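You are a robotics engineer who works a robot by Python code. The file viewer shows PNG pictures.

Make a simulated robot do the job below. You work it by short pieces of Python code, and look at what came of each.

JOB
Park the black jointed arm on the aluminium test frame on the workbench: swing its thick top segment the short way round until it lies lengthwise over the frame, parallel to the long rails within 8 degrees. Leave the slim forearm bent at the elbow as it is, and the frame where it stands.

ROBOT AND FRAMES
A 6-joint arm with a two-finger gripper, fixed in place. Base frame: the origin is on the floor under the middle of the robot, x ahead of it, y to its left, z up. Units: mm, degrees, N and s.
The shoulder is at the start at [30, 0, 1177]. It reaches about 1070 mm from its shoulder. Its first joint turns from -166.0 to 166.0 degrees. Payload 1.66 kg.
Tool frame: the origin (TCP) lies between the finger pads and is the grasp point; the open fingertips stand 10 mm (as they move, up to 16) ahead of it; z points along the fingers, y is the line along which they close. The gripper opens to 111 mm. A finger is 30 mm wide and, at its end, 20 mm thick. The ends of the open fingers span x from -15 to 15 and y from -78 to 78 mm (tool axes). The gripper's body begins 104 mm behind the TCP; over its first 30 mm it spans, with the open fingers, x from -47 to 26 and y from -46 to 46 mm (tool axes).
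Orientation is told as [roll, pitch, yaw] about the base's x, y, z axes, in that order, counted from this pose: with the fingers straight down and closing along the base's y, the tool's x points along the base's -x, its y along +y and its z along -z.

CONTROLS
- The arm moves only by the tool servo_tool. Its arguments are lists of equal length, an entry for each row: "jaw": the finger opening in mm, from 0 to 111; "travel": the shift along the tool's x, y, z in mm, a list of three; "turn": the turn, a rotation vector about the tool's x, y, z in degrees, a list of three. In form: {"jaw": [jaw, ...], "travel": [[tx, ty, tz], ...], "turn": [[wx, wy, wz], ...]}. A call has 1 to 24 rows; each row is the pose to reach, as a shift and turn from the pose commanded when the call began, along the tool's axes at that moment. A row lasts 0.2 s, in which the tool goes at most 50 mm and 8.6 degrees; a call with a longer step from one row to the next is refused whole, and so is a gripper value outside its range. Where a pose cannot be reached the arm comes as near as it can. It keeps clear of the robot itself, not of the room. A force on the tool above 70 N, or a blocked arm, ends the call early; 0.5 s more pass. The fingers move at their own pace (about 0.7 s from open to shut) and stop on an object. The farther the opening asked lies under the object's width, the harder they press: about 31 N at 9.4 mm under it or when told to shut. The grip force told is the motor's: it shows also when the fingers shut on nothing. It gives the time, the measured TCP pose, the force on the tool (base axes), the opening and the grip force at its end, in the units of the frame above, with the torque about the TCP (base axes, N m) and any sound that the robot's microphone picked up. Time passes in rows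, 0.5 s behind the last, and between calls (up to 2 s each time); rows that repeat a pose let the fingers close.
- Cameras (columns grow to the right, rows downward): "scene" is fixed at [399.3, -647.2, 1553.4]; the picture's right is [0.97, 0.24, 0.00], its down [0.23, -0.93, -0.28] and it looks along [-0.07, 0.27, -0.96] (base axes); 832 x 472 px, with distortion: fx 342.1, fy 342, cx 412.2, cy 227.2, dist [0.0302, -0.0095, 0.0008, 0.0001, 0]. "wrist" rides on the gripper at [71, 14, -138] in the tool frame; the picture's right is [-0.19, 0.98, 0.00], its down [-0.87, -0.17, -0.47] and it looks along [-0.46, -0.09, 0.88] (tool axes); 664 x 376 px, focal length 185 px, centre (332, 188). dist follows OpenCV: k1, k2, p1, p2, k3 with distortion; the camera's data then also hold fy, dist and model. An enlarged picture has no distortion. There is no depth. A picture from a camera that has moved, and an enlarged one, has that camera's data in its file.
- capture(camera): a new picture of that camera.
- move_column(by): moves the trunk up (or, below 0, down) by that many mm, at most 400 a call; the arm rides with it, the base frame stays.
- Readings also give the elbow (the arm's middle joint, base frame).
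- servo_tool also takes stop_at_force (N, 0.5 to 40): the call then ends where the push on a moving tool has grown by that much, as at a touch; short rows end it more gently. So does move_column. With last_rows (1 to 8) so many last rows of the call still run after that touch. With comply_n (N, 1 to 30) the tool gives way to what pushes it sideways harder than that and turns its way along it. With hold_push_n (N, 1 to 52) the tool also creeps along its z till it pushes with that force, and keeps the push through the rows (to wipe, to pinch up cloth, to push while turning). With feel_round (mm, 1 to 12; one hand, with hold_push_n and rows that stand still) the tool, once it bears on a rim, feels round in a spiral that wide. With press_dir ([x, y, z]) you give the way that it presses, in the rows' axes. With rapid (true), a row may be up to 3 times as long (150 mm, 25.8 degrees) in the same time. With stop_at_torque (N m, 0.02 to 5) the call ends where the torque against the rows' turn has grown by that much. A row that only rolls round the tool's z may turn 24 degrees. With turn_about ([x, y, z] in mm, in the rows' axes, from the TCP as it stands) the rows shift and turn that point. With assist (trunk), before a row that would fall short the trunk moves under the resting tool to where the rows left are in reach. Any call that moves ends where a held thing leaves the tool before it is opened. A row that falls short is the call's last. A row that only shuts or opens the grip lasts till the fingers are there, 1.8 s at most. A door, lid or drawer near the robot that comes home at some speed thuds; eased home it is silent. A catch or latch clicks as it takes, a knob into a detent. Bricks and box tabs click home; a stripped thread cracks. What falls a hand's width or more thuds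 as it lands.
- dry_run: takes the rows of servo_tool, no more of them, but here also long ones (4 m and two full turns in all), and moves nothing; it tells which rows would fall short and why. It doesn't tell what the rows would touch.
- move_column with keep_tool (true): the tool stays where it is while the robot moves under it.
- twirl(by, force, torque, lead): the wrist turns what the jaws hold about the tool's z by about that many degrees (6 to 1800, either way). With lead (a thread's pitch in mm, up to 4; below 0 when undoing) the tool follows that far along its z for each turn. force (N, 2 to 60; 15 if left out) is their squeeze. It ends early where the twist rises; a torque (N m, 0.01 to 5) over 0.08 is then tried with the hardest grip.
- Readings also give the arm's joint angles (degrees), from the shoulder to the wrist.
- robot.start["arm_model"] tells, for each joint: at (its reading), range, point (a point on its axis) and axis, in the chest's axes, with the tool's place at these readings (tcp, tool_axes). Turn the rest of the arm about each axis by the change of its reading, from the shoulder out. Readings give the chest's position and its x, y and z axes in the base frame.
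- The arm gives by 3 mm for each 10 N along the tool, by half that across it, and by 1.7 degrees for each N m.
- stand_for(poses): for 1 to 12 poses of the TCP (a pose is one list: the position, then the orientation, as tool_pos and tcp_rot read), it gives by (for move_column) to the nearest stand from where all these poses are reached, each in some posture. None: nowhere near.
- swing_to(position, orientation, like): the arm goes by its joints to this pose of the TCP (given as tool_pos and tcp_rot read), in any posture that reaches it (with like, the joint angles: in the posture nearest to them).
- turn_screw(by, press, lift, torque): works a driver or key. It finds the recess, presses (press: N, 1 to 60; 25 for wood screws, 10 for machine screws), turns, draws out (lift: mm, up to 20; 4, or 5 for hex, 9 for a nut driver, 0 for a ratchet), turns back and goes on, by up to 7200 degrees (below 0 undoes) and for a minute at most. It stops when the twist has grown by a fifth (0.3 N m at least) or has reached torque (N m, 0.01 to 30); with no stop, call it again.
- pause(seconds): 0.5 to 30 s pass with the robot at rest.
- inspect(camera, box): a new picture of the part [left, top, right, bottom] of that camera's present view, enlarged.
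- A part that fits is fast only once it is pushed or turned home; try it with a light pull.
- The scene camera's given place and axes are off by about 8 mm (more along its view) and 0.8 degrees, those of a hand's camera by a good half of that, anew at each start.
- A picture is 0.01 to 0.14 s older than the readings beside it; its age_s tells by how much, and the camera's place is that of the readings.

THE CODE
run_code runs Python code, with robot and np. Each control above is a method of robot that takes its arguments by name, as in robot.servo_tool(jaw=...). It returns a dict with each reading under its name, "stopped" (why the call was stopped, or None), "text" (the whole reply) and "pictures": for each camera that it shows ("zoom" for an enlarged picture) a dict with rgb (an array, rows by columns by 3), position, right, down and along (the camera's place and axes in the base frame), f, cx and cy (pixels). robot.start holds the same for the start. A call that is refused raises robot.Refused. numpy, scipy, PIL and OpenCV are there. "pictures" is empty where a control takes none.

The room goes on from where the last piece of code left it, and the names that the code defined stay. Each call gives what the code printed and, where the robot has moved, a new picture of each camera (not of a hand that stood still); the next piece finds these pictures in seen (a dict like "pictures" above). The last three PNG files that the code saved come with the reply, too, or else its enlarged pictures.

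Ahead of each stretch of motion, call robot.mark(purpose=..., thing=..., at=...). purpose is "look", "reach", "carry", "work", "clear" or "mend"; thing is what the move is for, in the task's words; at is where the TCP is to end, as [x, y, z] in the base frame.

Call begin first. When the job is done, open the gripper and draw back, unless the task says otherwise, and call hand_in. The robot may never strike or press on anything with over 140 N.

Request:
begin()

```text
The code runs in /workdir/runs/start0.
time: 0.0
tool_pos: [80.1, -388.4, 1115.1]
tcp_rot: [0.0, 0.0, 0.1]
force: [0.7, 0.1, 0.4]
ft_torque: [0.02, -0.01, -0.02]
opening: 110.9
finger_force: 0.0
joint angles: [82.6, 0.1, 0.0, 122.6, 0.0, 90.0, -82.6]
elbow: [30.2, 1.0, 1552.2]
trunk travel left (down, up): [-175.0, 415.0]
chest position: [-0.3, 0.0, 1178.1]
chest axes: [[1.0, 0.0002, 0.0], [-0.0002, 1.0, 0.0], [0.0, 0.0, 1.0]]
at 0 s; pictures: scene, wrist
```

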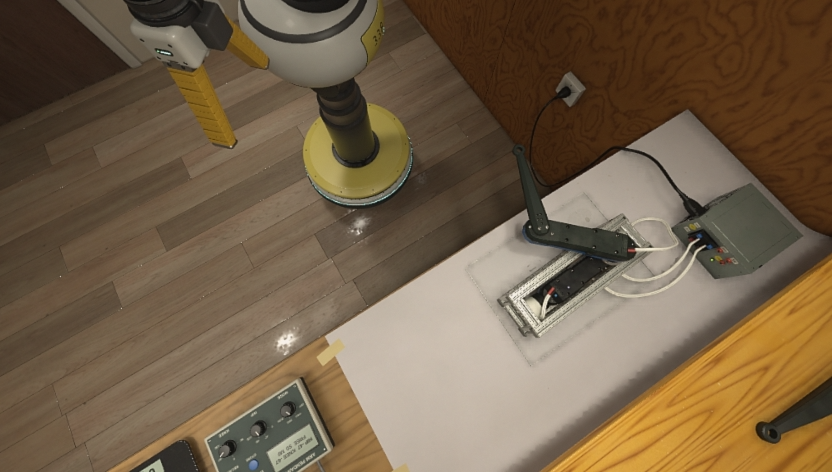

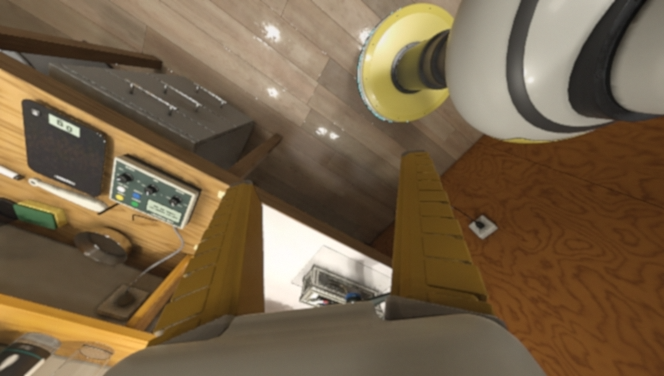

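```python
import json
s=robot.start
for k,v in s.items():
    if k=='pictures':
        for c,p in v.items():
            print(c,{a:b for a,b in p.items() if a!='rgb'})
    else: print(k,v)
r=robot.inspect(camera='scene',box=[470,130,710,360])
print(r['text'])
z=r['pictures']['zoom']; print({a:b for a,b in z.items() if a!='rgb'}, z['rgb'].shape)
```

```text
stopped None
text time: 0.0
tool_pos: [80.1, -388.4, 1115.1]
tcp_rot: [0.0, 0.0, 0.1]
force: [0.7, 0.1, 0.4]
ft_torque: [0.02, -0.01, -0.02]
opening: 110.9
finger_force: 0.0
joint angles: [82.6, 0.1, 0.0, 122.6, 0.0, 90.0, -82.6]
elbow: [30.2, 1.0, 1552.2]
trunk travel left (down, up): [-175.0, 415.0]
chest position: [-0.3, 0.0, 1178.1]
chest axes: [[1.0, 0.0002, 0.0], [-0.0002, 1.0, 0.0], [0.0, 0.0, 1.0]]
time 0.0
tool_pos [80.1, -388.4, 1115.1]
tcp_rot [0.0, 0.0, 0.1]
force [0.7, 0.1, 0.4]
ft_torque [0.02, -0.01, -0.02]
opening 110.9
finger_force 0.0
joint angles [82.6, 0.1, 0.0, 122.6, 0.0, 90.0, -82.6]
elbow [30.2, 1.0, 1552.2]
trunk travel left (down, up) [-175.0, 415.0]
chest position [-0.3, 0.0, 1178.1]
chest axes [[1.0, 0.0002, 0.0], [-0.0002, 1.0, 0.0], [0.0, 0.0, 1.0]]
scene {'position': array([ 399.3, -647.2, 1553.4]), 'right': array([0.9714, 0.2375, 0.    ]), 'down': array([ 0.2279, -0.9319, -0.2822]), 'along': array([-0.067 ,  0.2741, -0.9594]), 'f': 342.1, 'cx': 412.2, 'cy': 227.2, 'fy': 342.0, 'dist': array([ 0.0302, -0.0095,  0.0008,  0.0001,  0.    ]), 'model': 'radial', 'age_s': 0.1}
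wrist {'position': array([   9.1, -375.1, 1254.5]), 'right': array([1.894e-01, 9.819e-01, 5.000e-04]), 'down': array([ 0.8654, -0.1671,  0.4724]), 'along': array([ 0.464 , -0.089 , -0.8814]), 'f': 184.7, 'cx': 332.0, 'cy': 188.0, 'age_s': 0.035}
arm_model {'at': [82.64, 0.11, 0.0, 122.6, -0.01, 90.0, -82.65], 'range': [[-164.0, 164.0], [-52.0, 84.0], [0.0, 0.0], [28.0, 167.0], [-164.0, 164.0], [-115.0, 115.0], [-172.0, 172.0]], 'point': [[30.0, 0.0, -167.5], [30.0, 0.0, 0.0], [30.0, -0.2, 112.3], [30.1, -0.7, 374.4], [67.4, -289.5, 188.2], [80.2, -388.7, 188.2], [80.2, -388.7, 123.2]], 'axis': [[0.0, 0.0, -1.0], [0.0, 0.0, 0.0], [0.0, 0.0, 0.0], [0.0, 0.0, 0.0], [0.1281, -0.9918, 0.0], [0.9918, 0.1281, -0.0001], [-0.0001, -0.0001, -1.0]], 'slides': [False, False, False, False, False, False, False], 'tcp': [80.2, -388.7, -61.7], 'tool_axes': [[-1.0, -0.0001, 0.0001], [-0.0001, 1.0, -0.0001], [-0.0001, -0.0001, -1.0]]}
2.07 times; it has an f, cx and cy of its own
{'position': array([ 399.3, -647.2, 1553.4]), 'right': array([0.9714, 0.2375, 0.    ]), 'down': array([ 0.2279, -0.9319, -0.2822]), 'along': array([-0.067 ,  0.2741, -0.9594]), 'f': 707.4, 'cx': 53.8, 'cy': 200.5, 'age_s': 0.1} (474, 832, 3)
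at 0 s; pictures: 002_zoom.png
```

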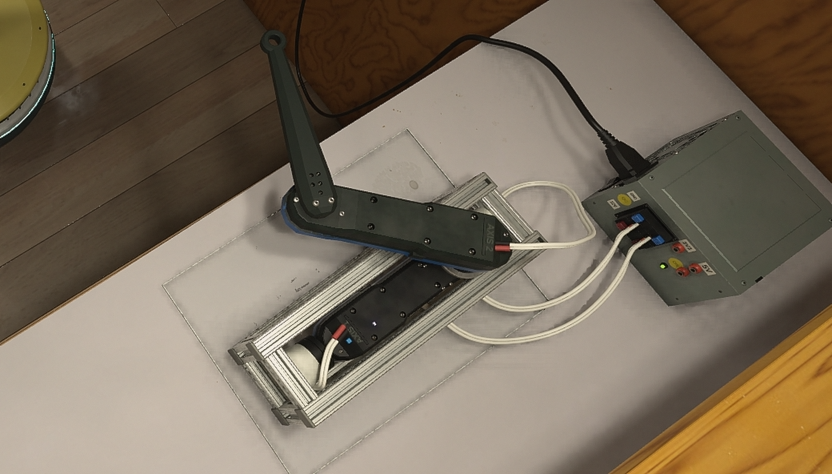

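```python
from PIL import Image
Z={}
def zoom(name,cam,box):
    r=robot.inspect(camera=cam,box=box)
    z=r['pictures']['zoom']; Z[name]=z
    print(name,{a:b for a,b in z.items() if a not in('rgb',)}, z['rgb'].shape)
    Image.fromarray(z['rgb']).save(name+'.png')
zoom('a','scene',[510,200,660,285])
zoom('b','scene',[485,255,635,345])
zoom('c','wrist',[280,235,410,315])
```

```text
a {'position': array([ 399.3, -647.2, 1553.4]), 'right': array([0.9714, 0.2375, 0.    ]), 'down': array([ 0.2279, -0.9319, -0.2822]), 'along': array([-0.067 ,  0.2741, -0.9594]), 'f': 1913.2, 'cx': -540.4, 'cy': 151.7, 'age_s': 0.1} (474, 832, 3)
b {'position': array([ 399.3, -647.2, 1553.4]), 'right': array([0.9714, 0.2375, 0.    ]), 'down': array([ 0.2279, -0.9319, -0.2822]), 'along': array([-0.067 ,  0.2741, -0.9594]), 'f': 1805.1, 'cx': -356.4, 'cy': -144.6, 'age_s': 0.1} (474, 832, 3)
c {'position': array([   9.1, -375.1, 1254.5]), 'right': array([1.894e-01, 9.819e-01, 5.000e-04]), 'down': array([ 0.8654, -0.1671,  0.4724]), 'along': array([ 0.464 , -0.089 , -0.8814]), 'f': 868.0, 'cx': 270.9, 'cy': -220.9, 'age_s': 0.035} (376, 664, 3)
at 0 s; pictures: a.png, b.png, c.png
```

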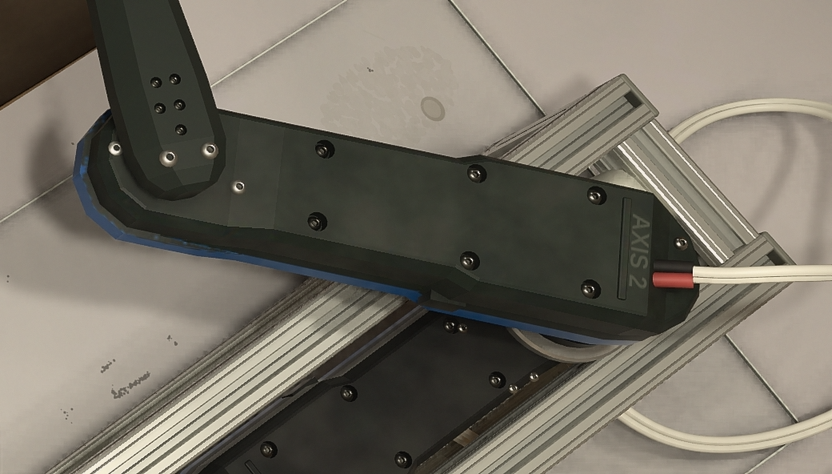

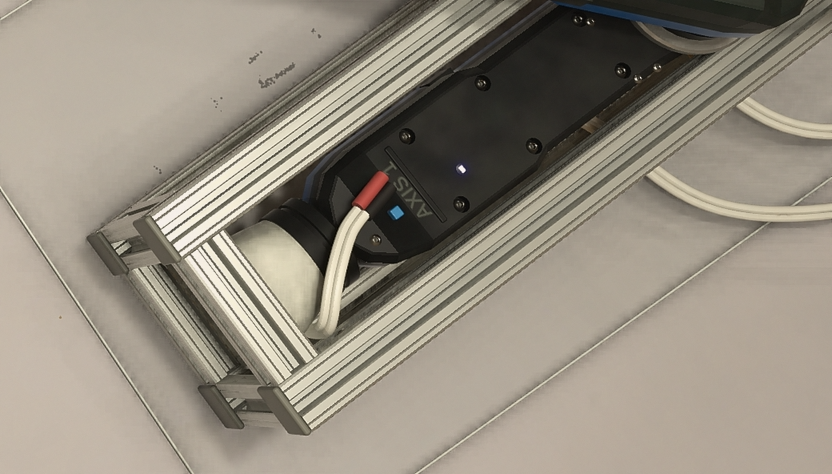

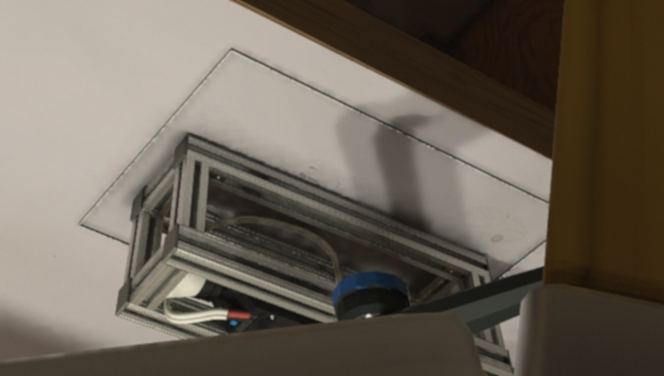

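```python
Z['s']=z
def ray(p,u,v):
    d=np.array(p['right'])*(u-p['cx'])/p['f']+np.array(p['down'])*(v-p['cy'])/p['f']+np.array(p['along'])
    return np.array(p['position'],float), d/np.linalg.norm(d)
def tri(*obs):
    A=np.zeros((3,3));b=np.zeros(3);R=[]
    for p,u,v in obs:
        o,d=ray(p,u,v);M=np.eye(3)-np.outer(d,d);A+=M;b+=M@o;R.append((o,M))
    x=np.linalg.solve(A,b)
    return x.round(1),[round(float(np.linalg.norm(M@(x-o))),1) for o,M in R]
def onz(p,u,v,zz):
    o,d=ray(p,u,v);return (o+d*(zz-o[2])/d[2]).round(1)
def proj(p,x):
    q=np.array(x)-p['position'];w=q@p['along']
    return (round(p['cx']+p['f']*(q@p['right'])/w,1),round(p['cy']+p['f']*(q@p['down'])/w,1))
print('glass1',tri((Z['s'],164,286),(Z['c'],232,48)))
print('frame bottom near-left',tri((Z['b'],88,238),(Z['c'],188,134)))
print('frame top near-left',tri((Z['b'],136,219),(Z['c'],177,228)))
print('frame top far-left',tri((Z['b'],305,434),(Z['c'],117,313)))
print('red',tri((Z['b'],372,190),(Z['c'],238,315)))
print('blue',tri((Z['b'],397,212),(Z['c'],234,323)))
zoom('d','scene',[495,135,595,255])
zoom('e','scene',[590,200,680,290])
zoom('f','wrist',[320,270,400,315])
```

```text
glass1 (array([ 485.8, -493.9,  772.2]), [3.0, 3.0])
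frame bottom near-left (array([ 565.7, -546.9,  777.2]), [2.9, 2.9])
frame top near-left (array([ 564.1, -547.1,  859.5]), [3.4, 3.4])
frame top far-left (array([ 632.4, -609.1,  873.3]), [2.7, 2.7])
red (array([ 642.4, -518.7,  879.3]), [3.1, 3.1])
blue (array([ 652.8, -524.1,  878.6]), [2.9, 2.9])
d {'position': array([ 399.3, -647.2, 1553.4]), 'right': array([0.9714, 0.2375, 0.    ]), 'down': array([ 0.2279, -0.9319, -0.2822]), 'along': array([-0.067 ,  0.2741, -0.9594]), 'f': 1353.8, 'cx': -106.3, 'cy': 363.8, 'age_s': 0.1} (474, 832, 3)
e {'position': array([ 399.3, -647.2, 1553.4]), 'right': array([0.9714, 0.2375, 0.    ]), 'down': array([ 0.2279, -0.9319, -0.2822]), 'along': array([-0.067 ,  0.2741, -0.9594]), 'f': 1815.0, 'cx': -751.6, 'cy': 143.4, 'age_s': 0.1} (474, 832, 3)
f {'position': array([   9.1, -375.1, 1254.5]), 'right': array([1.894e-01, 9.819e-01, 5.000e-04]), 'down': array([ 0.8654, -0.1671,  0.4724]), 'along': array([ 0.464 , -0.089 , -0.8814]), 'f': 1532.8, 'cx': 99.6, 'cy': -679.4, 'age_s': 0.035} (376, 664, 3)
at 0 s; pictures: d.png, e.png, f.png
```

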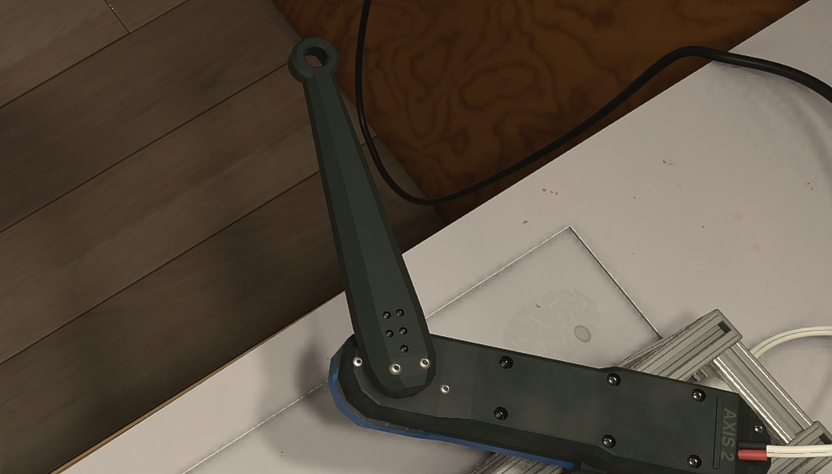

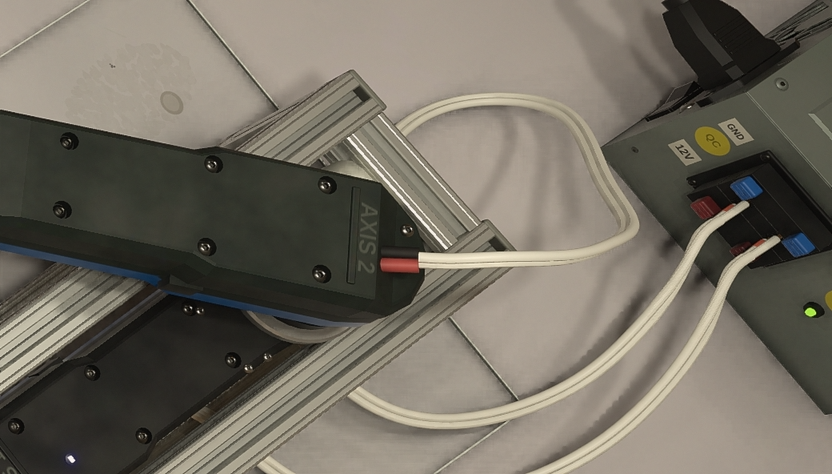

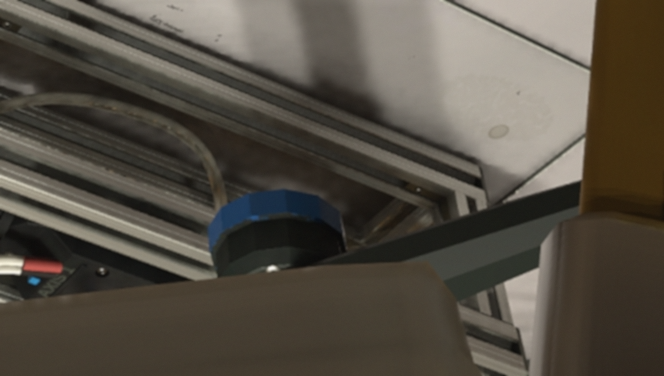

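```python
print('spot',tri((Z['a'],433,108),(Z['f'],499,132)))
print('screw',tri((Z['a'],115,149),(Z['f'],272,269)))
print('red',tri((Z['b'],372,190),(Z['f'],42,268)))
print('blue',tri((Z['b'],397,212),(Z['f'],34,281)))
for nm,uv in dict(nl=(150,215),nr=None).items(): pass
zt=872
S=Z['s']
print('frame top corners')
for p,u,v in [(Z['b'],150,215),(Z['b'],310,432),(Z['a'],626,74),(Z['a'],795,262),(Z['a'],660,114),(Z['a'],768,232),(Z['b'],182,257),(Z['b'],275,386)]:
    print(onz(p,u,v,zt))
for zz in (915,925,935):
  print('z',zz)
  for nm,(u,v) in dict(s1=(324,149),s2=(317,221),s3=(477,173),s4=(470,260),s5=(597,195),s6=(590,289),elb=(168,157),w1=(115,149),w2=(210,150),w3=(238,187),red=(675,275)).items():
    print(nm,onz(Z['a'],u,v,zz))
  print('tip',onz(Z['d'],315,57,zz+10))
print('axis1')
for nm,(u,v) in dict(s1=(406,135),s2=(461,203),s3=(483,83),s4=(534,145),s5=(622,71)).items():
    print(nm,onz(Z['b'],u,v,872))
print('bench edge',onz(S,0,343,770),onz(S,548,0,770))
```

```text
spot (array([ 739.5, -313.5,  781.9]), [3.2, 3.2])
screw (array([ 570.4, -418.2,  931.9]), [2.2, 2.2])
red (array([ 642.4, -518.6,  879.7]), [2.9, 2.9])
blue (array([ 652.7, -524.2,  878.6]), [3.0, 3.0])
frame top corners
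[ 567.6 -543.2  872. ]
[ 635.9 -605.6  872. ]
[ 770.2 -318.9  872. ]
[ 835.2 -377.5  872. ]
[ 783.6 -331.8  872. ]
[ 825.1 -368.4  872. ]
[ 581.6 -555.5  872. ]
[ 621.4 -592.8  872. ]
z 915
s1 [ 646.6 -392.4  915. ]
s2 [ 647.2 -418.9  915. ]
s3 [ 699.2 -388.5  915. ]
s4 [ 699.7 -420.2  915. ]
s5 [ 740.2 -386.6  915. ]
s6 [ 740.3 -420.7  915. ]
elb [ 594.3 -408.2  915. ]
w1 [ 576.  -409.7  915. ]
w2 [ 608.2 -402.2  915. ]
w3 [ 619.3 -413.2  915. ]
red [ 768.1 -408.9  915. ]
tip [ 528.2 -254.8  925. ]
z 925
s1 [ 642.8 -396.4  925. ]
s2 [ 643.4 -422.5  925. ]
s3 [ 694.5 -392.6  925. ]
s4 [ 695.  -423.8  925. ]
s5 [ 734.8 -390.7  925. ]
s6 [ 735.  -424.3  925. ]
elb [ 591.3 -411.9  925. ]
w1 [ 573.2 -413.4  925. ]
w2 [ 604.9 -406.   925. ]
w3 [ 615.9 -416.9  925. ]
red [ 762.4 -412.6  925. ]
tip [ 526.1 -261.   935. ]
z 935
s1 [ 638.9 -400.4  935. ]
s2 [ 639.5 -426.   935. ]
s3 [ 689.8 -396.6  935. ]
s4 [ 690.3 -427.3  935. ]
s5 [ 729.5 -394.8  935. ]
s6 [ 729.6 -427.8  935. ]
elb [ 588.2 -415.7  935. ]
w1 [ 570.5 -417.1  935. ]
w2 [ 601.6 -409.9  935. ]
w3 [ 612.4 -420.6  935. ]
red [ 756.6 -416.4  935. ]
tip [ 524.1 -267.3  945. ]
axis1
s1 [ 656.5 -490.9  872. ]
s2 [ 679.4 -511.3  872. ]
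s3 [ 682.4 -464.3  872. ]
s4 [ 703.6 -483.2  872. ]
s5 [ 733.3 -447.2  872. ]
bench edge [ 326.1 -594.5  770. ] [886.6 -19.9 770. ]
at 0 s; pictures: none, as the robot has not moved
```

```python
zoom('g','wrist',[0,200,260,376])
zoom('h','scene',[520,230,832,472])
W0=robot.start['pictures']['wrist']
for zz in (850,950,1050,1150,1250):
    print(zz,onz(Z['h'],*proj(Z['h'],onz(robot.start['pictures']['scene'],545,468,zz)),zz),onz(robot.start['pictures']['scene'],828,258,zz), onz(W0,0,295,zz) if zz<1200 else '', onz(W0,148,334,zz) if zz<1200 else '')
print(robot.stand_for(poses=[[650,-412,1030,0,0,1],[650,-412,918,0,0,1],[682,-484,918,0,0,48],[682,-484,1050,0,0,48]])['text'])
```

```text
g {'position': array([   9.1, -375.1, 1254.5]), 'right': array([1.894e-01, 9.819e-01, 5.000e-04]), 'down': array([ 0.8654, -0.1671,  0.4724]), 'along': array([ 0.464 , -0.089 , -0.8814]), 'f': 394.5, 'cx': 709.3, 'cy': -25.6, 'age_s': 0.035} (376, 664, 3)
h {'position': array([ 399.3, -647.2, 1553.4]), 'right': array([0.9714, 0.2375, 0.    ]), 'down': array([ 0.2279, -0.9319, -0.2822]), 'along': array([-0.067 ,  0.2741, -0.9594]), 'f': 679.3, 'cx': -12.1, 'cy': -4.8, 'age_s': 0.1} (474, 832, 3)
850 [ 685.1 -823.1  850. ] [1209.4 -305.2  850. ] [  424.4 -1671.6   850. ] [  772.3 -1329.1   850. ]
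950 [ 644.5 -798.1  950. ] [1094.2 -353.8  950. ] [  321.7 -1351.1   950. ] [  583.6 -1093.3   950. ]
1050 [ 603.8 -773.1 1050. ] [ 979.1 -402.4 1050. ] [  219.1 -1030.6  1050. ] [ 394.9 -857.4 1050. ]
1150 [ 563.2 -748.1 1150. ] [ 863.9 -451.  1150. ] [ 116.4 -710.  1150. ] [ 206.3 -621.6 1150. ]
1250 [ 522.6 -723.1 1250. ] [ 748.7 -499.7 1250. ]  
by: None
at 0 s; pictures: scene, wrist, g.png, h.png
```

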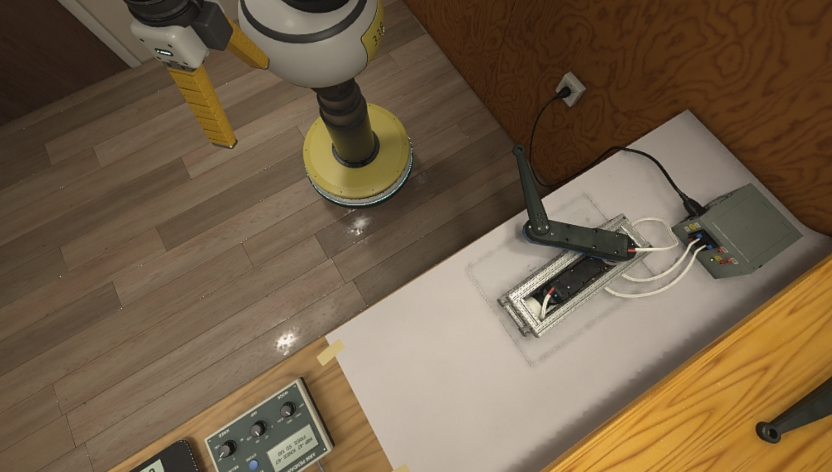

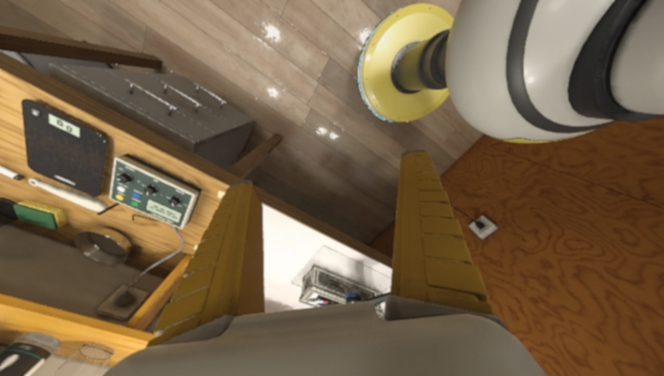

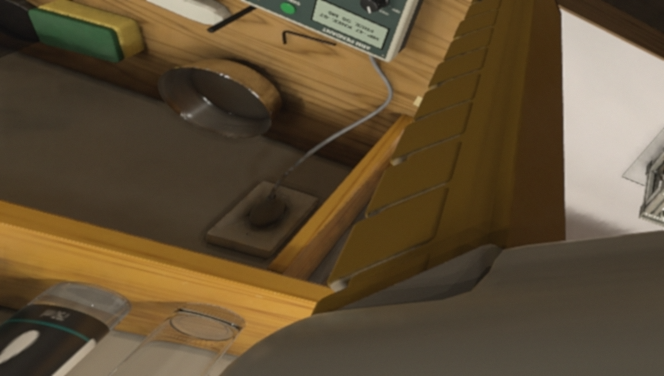

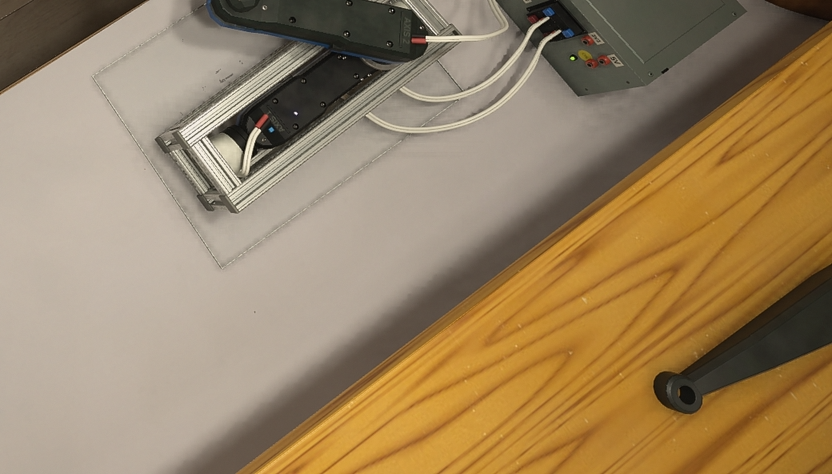

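```python
from scipy.spatial.transform import Rotation as Rot
R0=np.diag([-1.,1,-1])
def Rof(rpy): return Rot.from_euler('xyz',rpy,degrees=True).as_matrix()@R0
def rpyof(R): return Rot.from_matrix(R@R0.T).as_euler('xyz',degrees=True)
def lean(yaw,az,t):
    # fingers lean by t degrees toward azimuth az
    ax=np.array([np.sin(np.radians(az)),-np.cos(np.radians(az)),0])
    return Rot.from_rotvec(ax*np.radians(t)).as_matrix()@Rof([0,0,yaw])
print(lean(0,-35,20)[:,2])
for pos,yaw in (([650,-412,918],1),([682,-484,918],48),([650,-380,915],1),([658,-462,915],48),([650,-380,915],-35),([658,-462,915],-35)):
    for t in (0,5,10,15,20,30):
        R=lean(yaw,-36,t)
        print(pos,yaw,t,robot.stand_for(poses=[list(pos)+[float(a) for a in rpyof(R)]])['text'].replace('\n',' | '))
```

```text
[ 0.2801665  -0.19617469 -0.93969262]
[650, -412, 918] 1 0 by: 0.0
[650, -412, 918] 1 5 by: 0.0
[650, -412, 918] 1 10 by: 0.0
[650, -412, 918] 1 15 by: 0.0
[650, -412, 918] 1 20 by: 0.0
[650, -412, 918] 1 30 by: 0.0
[682, -484, 918] 48 0 by: None
[682, -484, 918] 48 5 by: None
[682, -484, 918] 48 10 by: 0.0
[682, -484, 918] 48 15 by: 0.0
[682, -484, 918] 48 20 by: 0.0
[682, -484, 918] 48 30 by: 0.0
[650, -380, 915] 1 0 by: 0.0
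[650, -380, 915] 1 5 by: 0.0
[650, -380, 915] 1 10 by: 0.0
[650, -380, 915] 1 15 by: 0.0
[650, -380, 915] 1 20 by: 0.0
[650, -380, 915] 1 30 by: 0.0
[658, -462, 915] 48 0 by: None
[658, -462, 915] 48 5 by: 0.0
[658, -462, 915] 48 10 by: 0.0
[658, -462, 915] 48 15 by: 0.0
[658, -462, 915] 48 20 by: 0.0
[658, -462, 915] 48 30 by: 0.0
[650, -380, 915] -35 0 by: 0.0
[650, -380, 915] -35 5 by: 0.0
[650, -380, 915] -35 10 by: 0.0
[650, -380, 915] -35 15 by: 0.0
[650, -380, 915] -35 20 by: 0.0
[650, -380, 915] -35 30 by: 0.0
[658, -462, 915] -35 0 by: None
[658, -462, 915] -35 5 by: 0.0
[658, -462, 915] -35 10 by: 0.0
[658, -462, 915] -35 15 by: 0.0
[658, -462, 915] -35 20 by: 0.0
[658, -462, 915] -35 30 by: 0.0
at 0 s; pictures: scene, wrist
```

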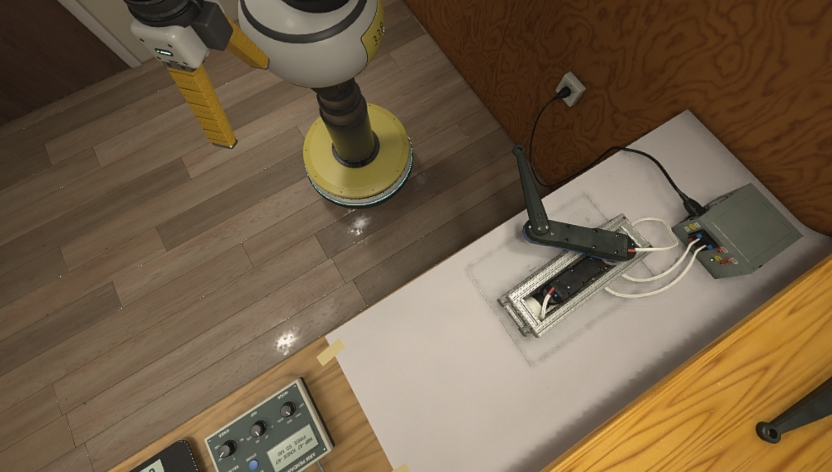

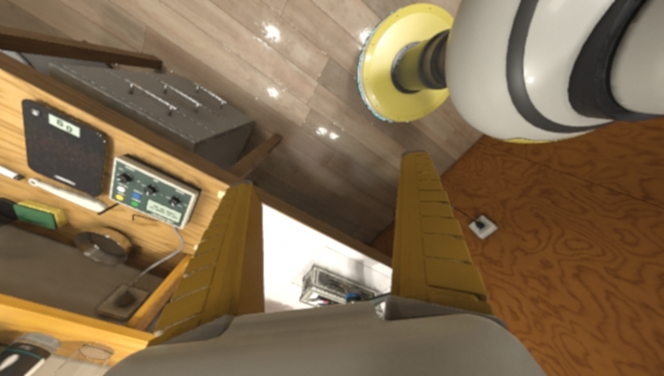

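```python
cmd=[np.array(robot.start['tool_pos'],float),Rof(robot.start['tcp_rot'])]
def rows(poses,jaws,c=None):
    p0,Rc=c or cmd
    return dict(jaw=[float(j) for j in jaws],
      travel=[(Rc.T@(np.array(p)-p0)).round(2).tolist() for p,R in poses],
      turn=[Rot.from_matrix(Rc.T@R).as_rotvec(degrees=True).round(3).tolist() for p,R in poses])
def ease(n):
    t=np.arange(1,n+1)/n; return 0.5-0.5*np.cos(np.pi*t)
def line(a,b,ss):
    w=Rot.from_matrix(b[1]@a[1].T).as_rotvec()
    return [(a[0]+(b[0]-a[0])*s,Rot.from_rotvec(w*s).as_matrix()@a[1]) for s in ss]
def about(pose,piv,deg):
    Q=Rot.from_euler('z',deg,degrees=True).as_matrix();c=np.array([piv[0],piv[1],0.])
    return (c+Q@(pose[0]-c),Q@pose[1])
Rp=lean(1,-89,12)
hover=(np.array([640.,-330,1015]),Rp)
pre=(np.array([642.,-345,916]),Rp)
con=(np.array([642.,-362,916]),Rp)
P=line(cmd,hover,ease(8))+[pre,con]+[about(con,(747,-411),a) for a in (8,16,24,32,40,47,52)]
e=about(con,(747,-411),47); P+=[(e[0]+[-15,14,0],e[1]),(e[0]+[-40,35,130],e[1])]
print(robot.dry_run(**rows(P,[111]*len(P)))['text'])
print(e[0],rpyof(e[1]))
```

```text
every row is in reach
[ 639.55384081 -454.37421903  916.        ] [-12.   0.  48.]
at 0 s; pictures: scene, wrist
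```

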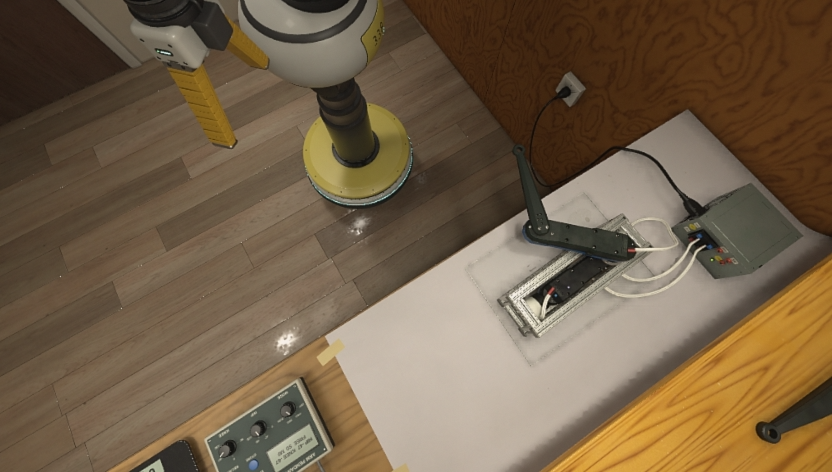

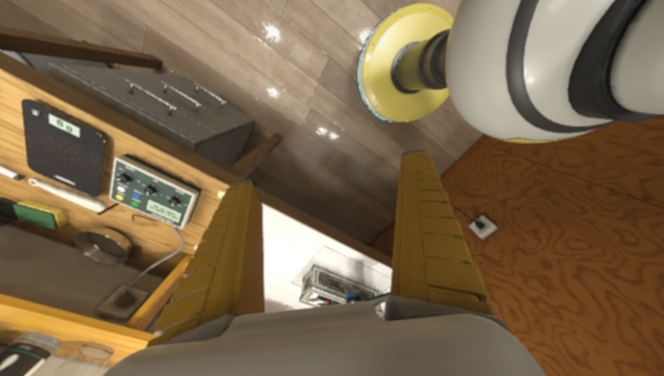

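```python
def go(poses,jaws,**k):
    global cmd
    r=robot.servo_tool(**rows(poses,jaws),**k)
    print(r['text'])
    if r['stopped'] is None: cmd=[poses[-1][0].copy(),poses[-1][1].copy()]
    else: cmd=[np.array(r['tool_pos'],float),Rof(r['tcp_rot'])]
    return r
hover=(np.array([625.,-332,1010]),Rp)
n=19; ss=ease(n)
P=line(cmd,hover,ss)
P=[(p+np.array([0,0,25*np.sin(np.pi*s)*s]),R) for (p,R),s in zip(P,ss)]
J=np.clip(np.linspace(111,-60,n),0,111)
robot.mark(purpose='reach',thing='thick top segment of the black arm',at=hover[0].tolist())
r=go(P,J)
```

```text
time: 4.2
tool_pos: [626.1, -333.7, 1010.9]
tcp_rot: [-12.2, -0.1, 0.9]
force: [0.2, 0.1, -1.1]
ft_torque: [-0.02, -0.01, 0.0]
opening: 0.0
finger_force: 22.0
joint angles: [25.4, 45.3, 0.0, 122.5, -10.8, 84.6, -25.8]
elbow: [271.6, -113.4, 1441.4]
joints allow a turn about the tool's z of: [190.0, -140.0]
trunk travel left (down, up): [-175.0, 415.0]
chest position: [-0.3, 0.2, 1178.1]
chest axes: [[1.0, 0.0, 0.0], [0.0, 1.0, -0.0001], [0.0, 0.0001, 1.0]]
at 4 s; pictures: scene, wrist
```

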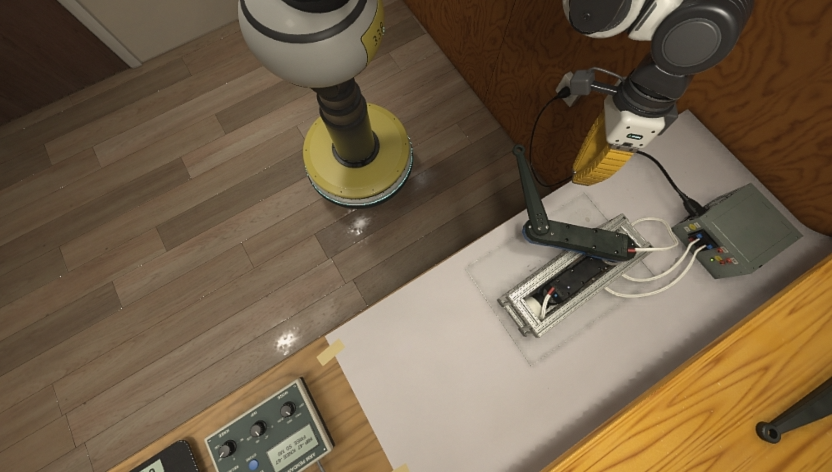

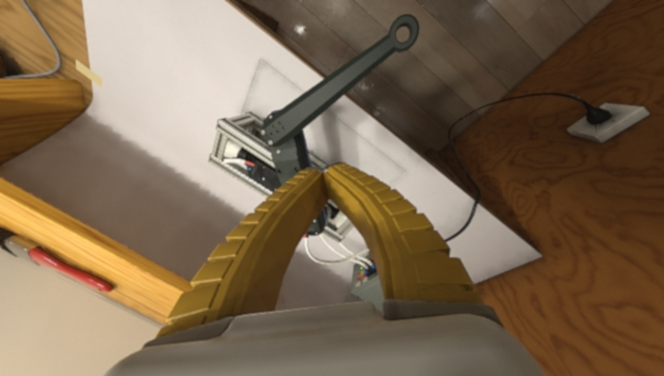

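```python
W1=seen['wrist']; print({a:b for a,b in W1.items() if a!='rgb'})
zoom('i','wrist',[200,90,370,200])
zoom('j','scene',[545,85,695,200])
zoom('k','wrist',[260,0,440,140])
```

```text
{'position': array([ 554.1, -292.8, 1142. ]), 'right': array([ 0.1737,  0.9635, -0.204 ]), 'down': array([ 0.8654, -0.0504,  0.4986]), 'along': array([ 0.47  , -0.2631, -0.8425]), 'f': 184.7, 'cx': 332.0, 'cy': 188.0, 'age_s': 0.042}
i {'position': array([ 554.1, -292.8, 1142. ]), 'right': array([ 0.1737,  0.9635, -0.204 ]), 'down': array([ 0.8654, -0.0504,  0.4986]), 'along': array([ 0.47  , -0.2631, -0.8425]), 'f': 631.3, 'cx': 492.7, 'cy': 335.0, 'age_s': 0.042} (376, 664, 3)
j {'position': array([ 399.3, -647.2, 1553.4]), 'right': array([0.9714, 0.2375, 0.    ]), 'down': array([ 0.2279, -0.9319, -0.2822]), 'along': array([-0.067 ,  0.2741, -0.9594]), 'f': 1418.8, 'cx': -434.3, 'cy': 585.3, 'age_s': 0.107} (474, 832, 3)
k {'position': array([ 554.1, -292.8, 1142. ]), 'right': array([ 0.1737,  0.9635, -0.204 ]), 'down': array([ 0.8654, -0.0504,  0.4986]), 'along': array([ 0.47  , -0.2631, -0.8425]), 'f': 496.0, 'cx': 283.7, 'cy': 504.9, 'age_s': 0.042} (376, 664, 3)
at 4 s; pictures: i.png, j.png, k.png
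```

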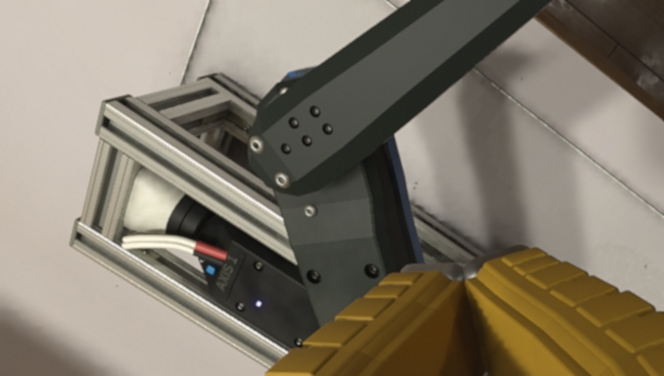

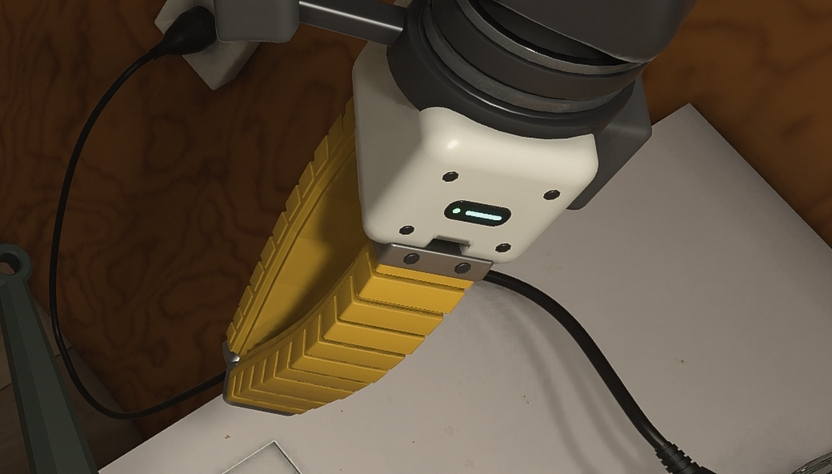

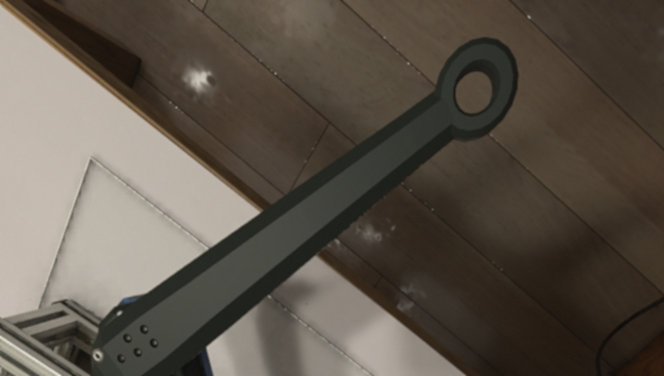

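```python
A,I,B,K,D,Jz=Z['a'],Z['i'],Z['b'],Z['k'],Z['d'],Z['j']
for nm,o in dict(s1=((A,324,149),(I,373,270)),s2=((A,317,221),(I,314,276)),w3=((A,238,187),(I,310,211)),w2=((A,210,150),(I,282,180)),elb=((A,168,157),(I,257,145)),
  f1=((A,181,130),(I,286,149)),f2=((A,156,82),(I,315,111)),f3=((A,175,79),(I,328,129)),
  tip=((D,315,54),(K,478,88)),blue=((B,397,212),(I,210,270)),led=((B,461,169),(I,259,303)),b1=((B,406,135),(I,259,266)),b2=((B,461,203),(I,241,307)),
  nl=((B,150,215),(I,128,97)),nl2=((B,182,257),(I,103,100)),fl=((B,310,432),(I,73,248)),glass=((Z['s'],164,286),(K,91,157))).items():
    print(nm,tri(*o))
# finger outline in tool frame (plane x=+15)
Rm=Rof(r['tcp_rot']);pm=np.array(r['tool_pos'])
def ontool(p,u,v,x=15):
    o,d=ray(p,u,v);o=Rm.T@(o-pm);d=Rm.T@d
    return (o+d*(x-o[0])/d[0]).round(1)
for uv in [(465,280),(465,264),(403,266),(385,280),(350,302),(310,335),(268,372)]: print(uv,ontool(I,*uv))
for uv in [(228,358),(223,398),(236,365),(232,402),(296,414),(376,247),(382,270)]: print('scene',uv,ontool(Jz,*uv))
print(proj(Jz,pm),proj(I,pm))
```

```text
s1 (array([ 639., -400.,  934.]), [0.3, 0.3])
s2 (array([ 639.5, -425.7,  934. ]), [0.3, 0.3])
w3 (array([ 613.5, -419.5,  932.1]), [0.1, 0.1])
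w2 (array([ 596.9, -415.5,  949.7]), [0.0, 0.0])
elb (array([ 584.3, -420.9,  948.8]), [0.3, 0.3])
f1 (array([ 587. , -410.7,  949. ]), [0.2, 0.2])
f2 (array([ 576.7, -396.1,  949.3]), [0.3, 0.3])
f3 (array([ 582.7, -393.6,  949.3]), [0.2, 0.2])
tip (array([ 524.9, -268.9,  948. ]), [2.2, 2.2])
blue (array([ 654.7, -521.1,  876.4]), [0.3, 0.3])
led (array([ 675.8, -499.7,  876.5]), [0.4, 0.4])
b1 (array([ 654.9, -491.8,  875.9]), [0.1, 0.1])
b2 (array([ 677.6, -512.1,  875.8]), [0.3, 0.3])
nl (array([ 569.1, -541. ,  859.7]), [1.6, 1.6])
nl2 (array([ 574.7, -553.2,  865.8]), [8.4, 8.4])
fl (array([ 636.1, -605.6,  871.5]), [0.0, 0.0])
glass (array([ 486.8, -491.6,  774.7]), [0.2, 0.2])
(465, 280) [15.  -3.6 -1.1]
(465, 264) [15.  -3.9  9.1]
(403, 266) [ 15.  -20.6  15.6]
(385, 280) [ 15.  -24.3   8.1]
(350, 302) [ 15.  -31.3  -2. ]
(310, 335) [ 15.  -37.4 -16.3]
(268, 372) [ 15.  -42.5 -30. ]
scene (228, 358) [15.  11.9  8.1]
scene (223, 398) [15.  -6.1 12.8]
scene (236, 365) [15.   2.4  0.8]
scene (232, 402) [ 15.  -14.4   4.6]
scene (296, 414) [ 15.  -57.8 -46.6]
scene (376, 247) [  15.   -27.1 -103.4]
scene (382, 270) [  15.   -39.9 -105.9]
(np.float64(273.1), np.float64(375.6)) (np.float64(492.1), np.float64(330.9))
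at 4 s; pictures: none, as the robot has not moved
```

```python
yc=-412.8
def sym(oi,oa):
    # near edge seen by wrist, mirrored far edge seen by scene -> half width, z
    o1,d1=ray(*oi);o2,d2=ray(*oa)
    M=np.array([[d1[1],d2[1]],[d1[2],-d2[2]]]);b=np.array([2*yc-o1[1]-o2[1],o2[2]-o1[2]])
    t=np.linalg.solve(M,b);return (o1+d1*t[0]).round(1),(o2+d2*t[1]).round(1)
print('blue bottom',sym((I,421,250),(A,300,278)))
print('blue top',sym((I,413,250),(A,300,269)))
print('top edge',sym((I,385,255),(A,300,237)))
print('ring',[onz(A,u,v,880).tolist() for u,v in [(512,331),(535,351),(570,361),(600,358),(622,346)]])
for nm,(u,v) in dict(a=(446,326),b=(462,327),c=(514,388),d=(534,377)).items(): print(nm,onz(A,u,v,874))
crop=Image.fromarray(I['rgb']).crop((300,120,460,290)).resize((800,850),Image.BICUBIC)
arr=np.clip((np.array(crop)/255.)**0.6*255,0,255).astype('uint8');Image.fromarray(arr).save('c1.png')
crop=Image.fromarray(A['rgb']).crop((60,90,460,330)).resize((1200,720),Image.BICUBIC)
arr=np.clip((np.array(crop)/255.)**0.6*255,0,255).astype('uint8');Image.fromarray(arr).save('c2.png')
```

```text
blue bottom (array([ 634.5, -380.9,  928.5]), array([ 638.7, -444.7,  928.5]))
blue top (array([ 633.7, -383.5,  929.8]), array([ 637.9, -442.1,  929.8]))
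top edge (array([ 632.3, -392.3,  936.2]), array([ 634.2, -433.3,  936.2]))
ring [[733.1, -430.4, 880.0], [741.7, -435.7, 880.0], [754.1, -436.4, 880.0], [764.4, -432.8, 880.0], [771.6, -426.5, 880.0]]
a [ 712.8 -432.3  874. ]
b [ 718.5 -431.3  874. ]
c [ 738.6 -449.1  874. ]
d [ 745.2 -443.4  874. ]
at 4 s; pictures: c1.png, c2.png
```

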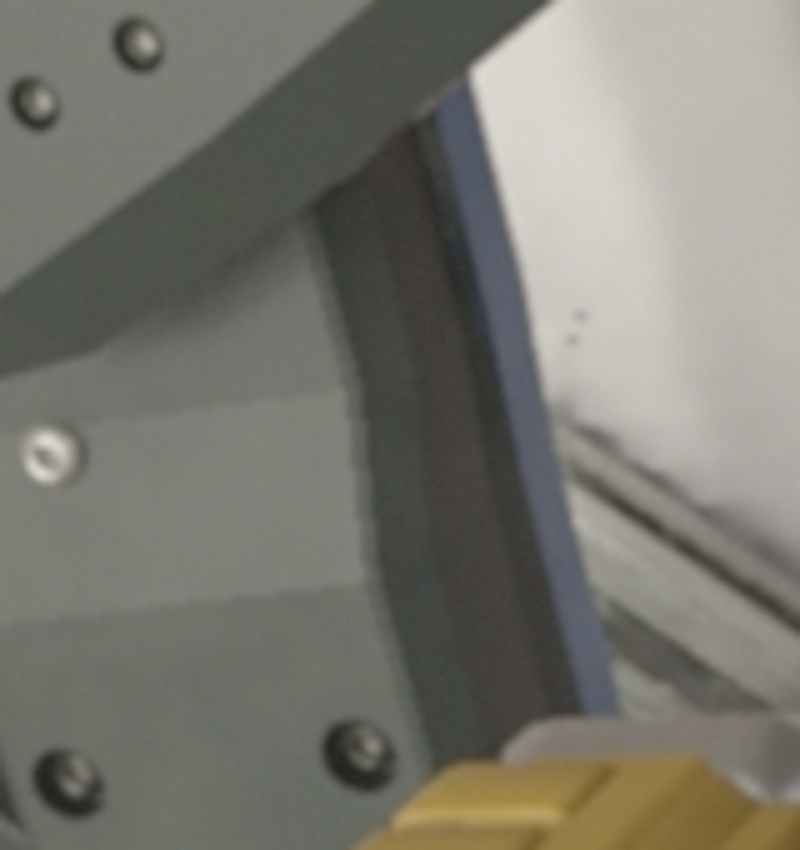

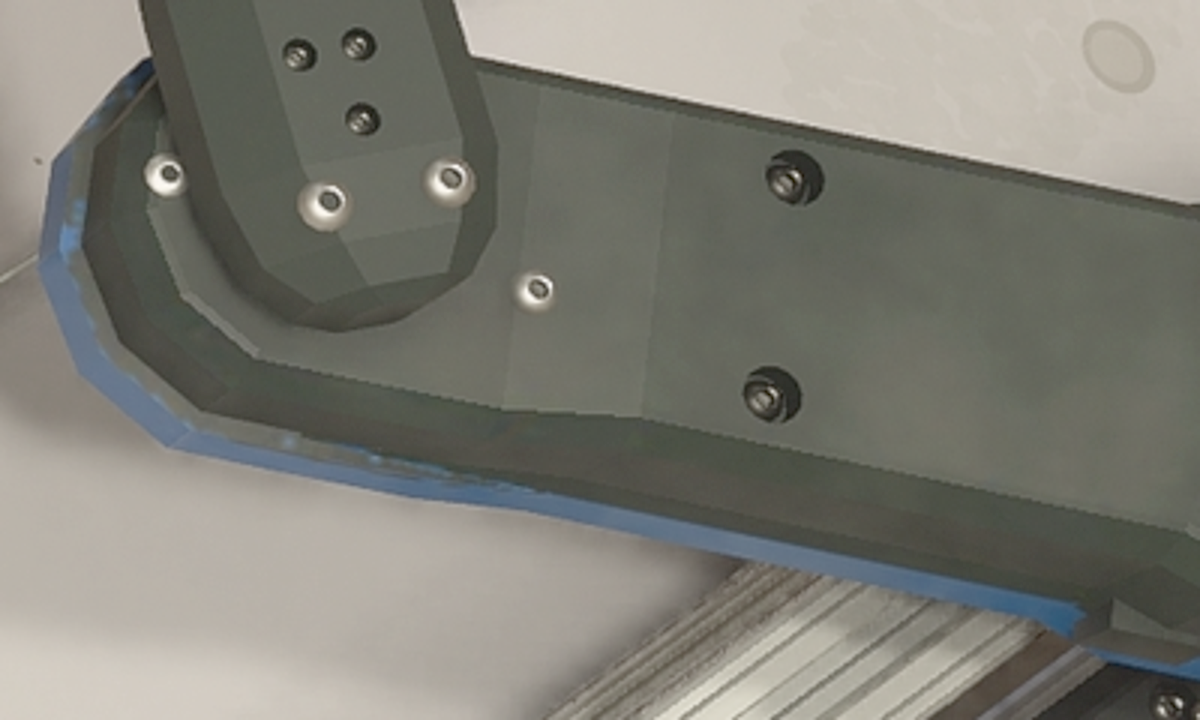

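```python
Rp=lean(1,-89,20)
pre=(np.array([642.,-349,914]),Rp)
con=(np.array([642.3,-364,914]),Rp)
piv=(747,-411)
ss=ease(8)
P=line(cmd,pre,ss)
e=about(con,piv,47)
Q=P+[con]+[about(con,piv,a) for a in (8,16,24,32,40,47,52)]+[(e[0]+[-15,14,0],e[1]),(e[0]+[-40,35,130],e[1])]
d=robot.dry_run(**rows(Q,[0]*len(Q)))['text'];print(d)
if d.startswith('every row'):
    robot.mark(purpose='reach',thing='near side of the thick top segment',at=pre[0].tolist())
    r=go(P,[0]*len(P))
    zoom('l','scene',[495,150,665,290])
```

```text
every row is in reach
time: 6.3
tool_pos: [642.8, -349.9, 913.3]
tcp_rot: [-20.1, 0.1, 1.0]
force: [-0.1, -0.1, -0.3]
ft_torque: [0.0, 0.04, 0.04]
opening: 0.0
finger_force: 22.5
joint angles: [23.4, 56.6, 0.0, 132.7, -18.5, 82.0, -23.0]
elbow: [315.9, -123.5, 1381.7]
joints allow a turn about the tool's z of: [190.0, -150.0]
trunk travel left (down, up): [-175.0, 415.0]
chest position: [-0.3, -0.2, 1178.1]
chest axes: [[1.0, 0.0, 0.0], [0.0, 1.0, 0.0002], [0.0, -0.0002, 1.0]]
l {'position': array([ 399.3, -647.2, 1553.4]), 'right': array([0.9714, 0.2375, 0.    ]), 'down': array([ 0.2279, -0.9319, -0.2822]), 'along': array([-0.067 ,  0.2741, -0.9594]), 'f': 1160.5, 'cx': -147.1, 'cy': 261.1, 'age_s': 0.104} (474, 832, 3)
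at 6 s; pictures: scene, wrist, l.png
```

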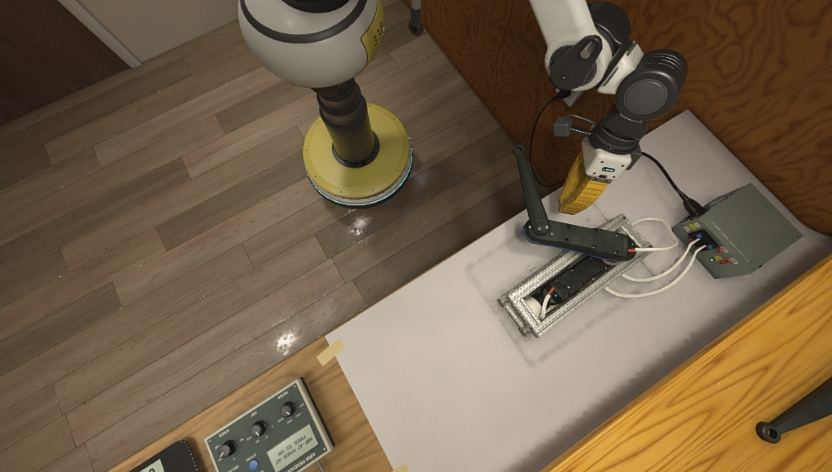

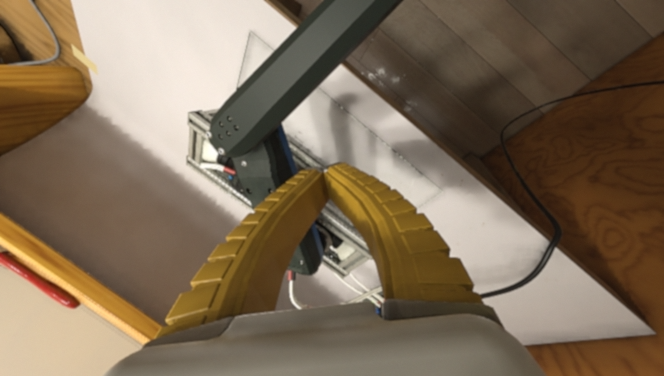

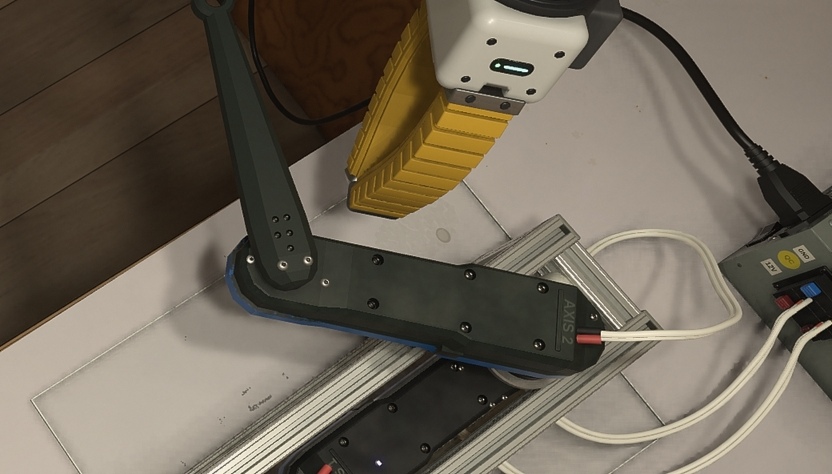

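```python
P=line(cmd,con,[1/3,2/3,1])+[about(con,piv,a) for a in np.linspace(2.3,16,7)]
robot.mark(purpose='work',thing='swing the thick top segment over the frame',at=P[-1][0].tolist())
r=go(P,[0]*len(P),stop_at_force=12)
zoom('a2','scene',[510,200,660,285])
zoom('b2','scene',[485,255,635,345])
zoom('m','scene',[470,130,710,360])
```

```text
time: 8.7
tool_pos: [632.8, -394.6, 913.9]
tcp_rot: [-19.8, 0.2, 16.9]
force: [0.4, 0.2, -0.2]
ft_torque: [0.01, 0.01, 0.0]
opening: 0.0
finger_force: 22.2
joint angles: [28.4, 55.7, 0.0, 133.9, -14.4, 76.1, -43.6]
elbow: [302.8, -144.8, 1389.6]
joints allow a turn about the tool's z of: [210.0, -120.0]
trunk travel left (down, up): [-175.0, 415.0]
chest position: [-0.4, 0.0, 1178.1]
chest axes: [[1.0, 0.0, 0.0001], [0.0, 1.0, 0.0], [-0.0001, 0.0, 1.0]]
a2 {'position': array([ 399.3, -647.2, 1553.4]), 'right': array([0.9714, 0.2375, 0.    ]), 'down': array([ 0.2279, -0.9319, -0.2822]), 'along': array([-0.067 ,  0.2741, -0.9594]), 'f': 1913.2, 'cx': -540.4, 'cy': 151.7, 'age_s': 0.091} (474, 832, 3)
b2 {'position': array([ 399.3, -647.2, 1553.4]), 'right': array([0.9714, 0.2375, 0.    ]), 'down': array([ 0.2279, -0.9319, -0.2822]), 'along': array([-0.067 ,  0.2741, -0.9594]), 'f': 1805.1, 'cx': -356.4, 'cy': -144.6, 'age_s': 0.091} (474, 832, 3)
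m {'position': array([ 399.3, -647.2, 1553.4]), 'right': array([0.9714, 0.2375, 0.    ]), 'down': array([ 0.2279, -0.9319, -0.2822]), 'along': array([-0.067 ,  0.2741, -0.9594]), 'f': 707.4, 'cx': 53.8, 'cy': 200.5, 'age_s': 0.091} (474, 832, 3)
at 9 s; pictures: scene, wrist, a2.png, b2.png, m.png
```

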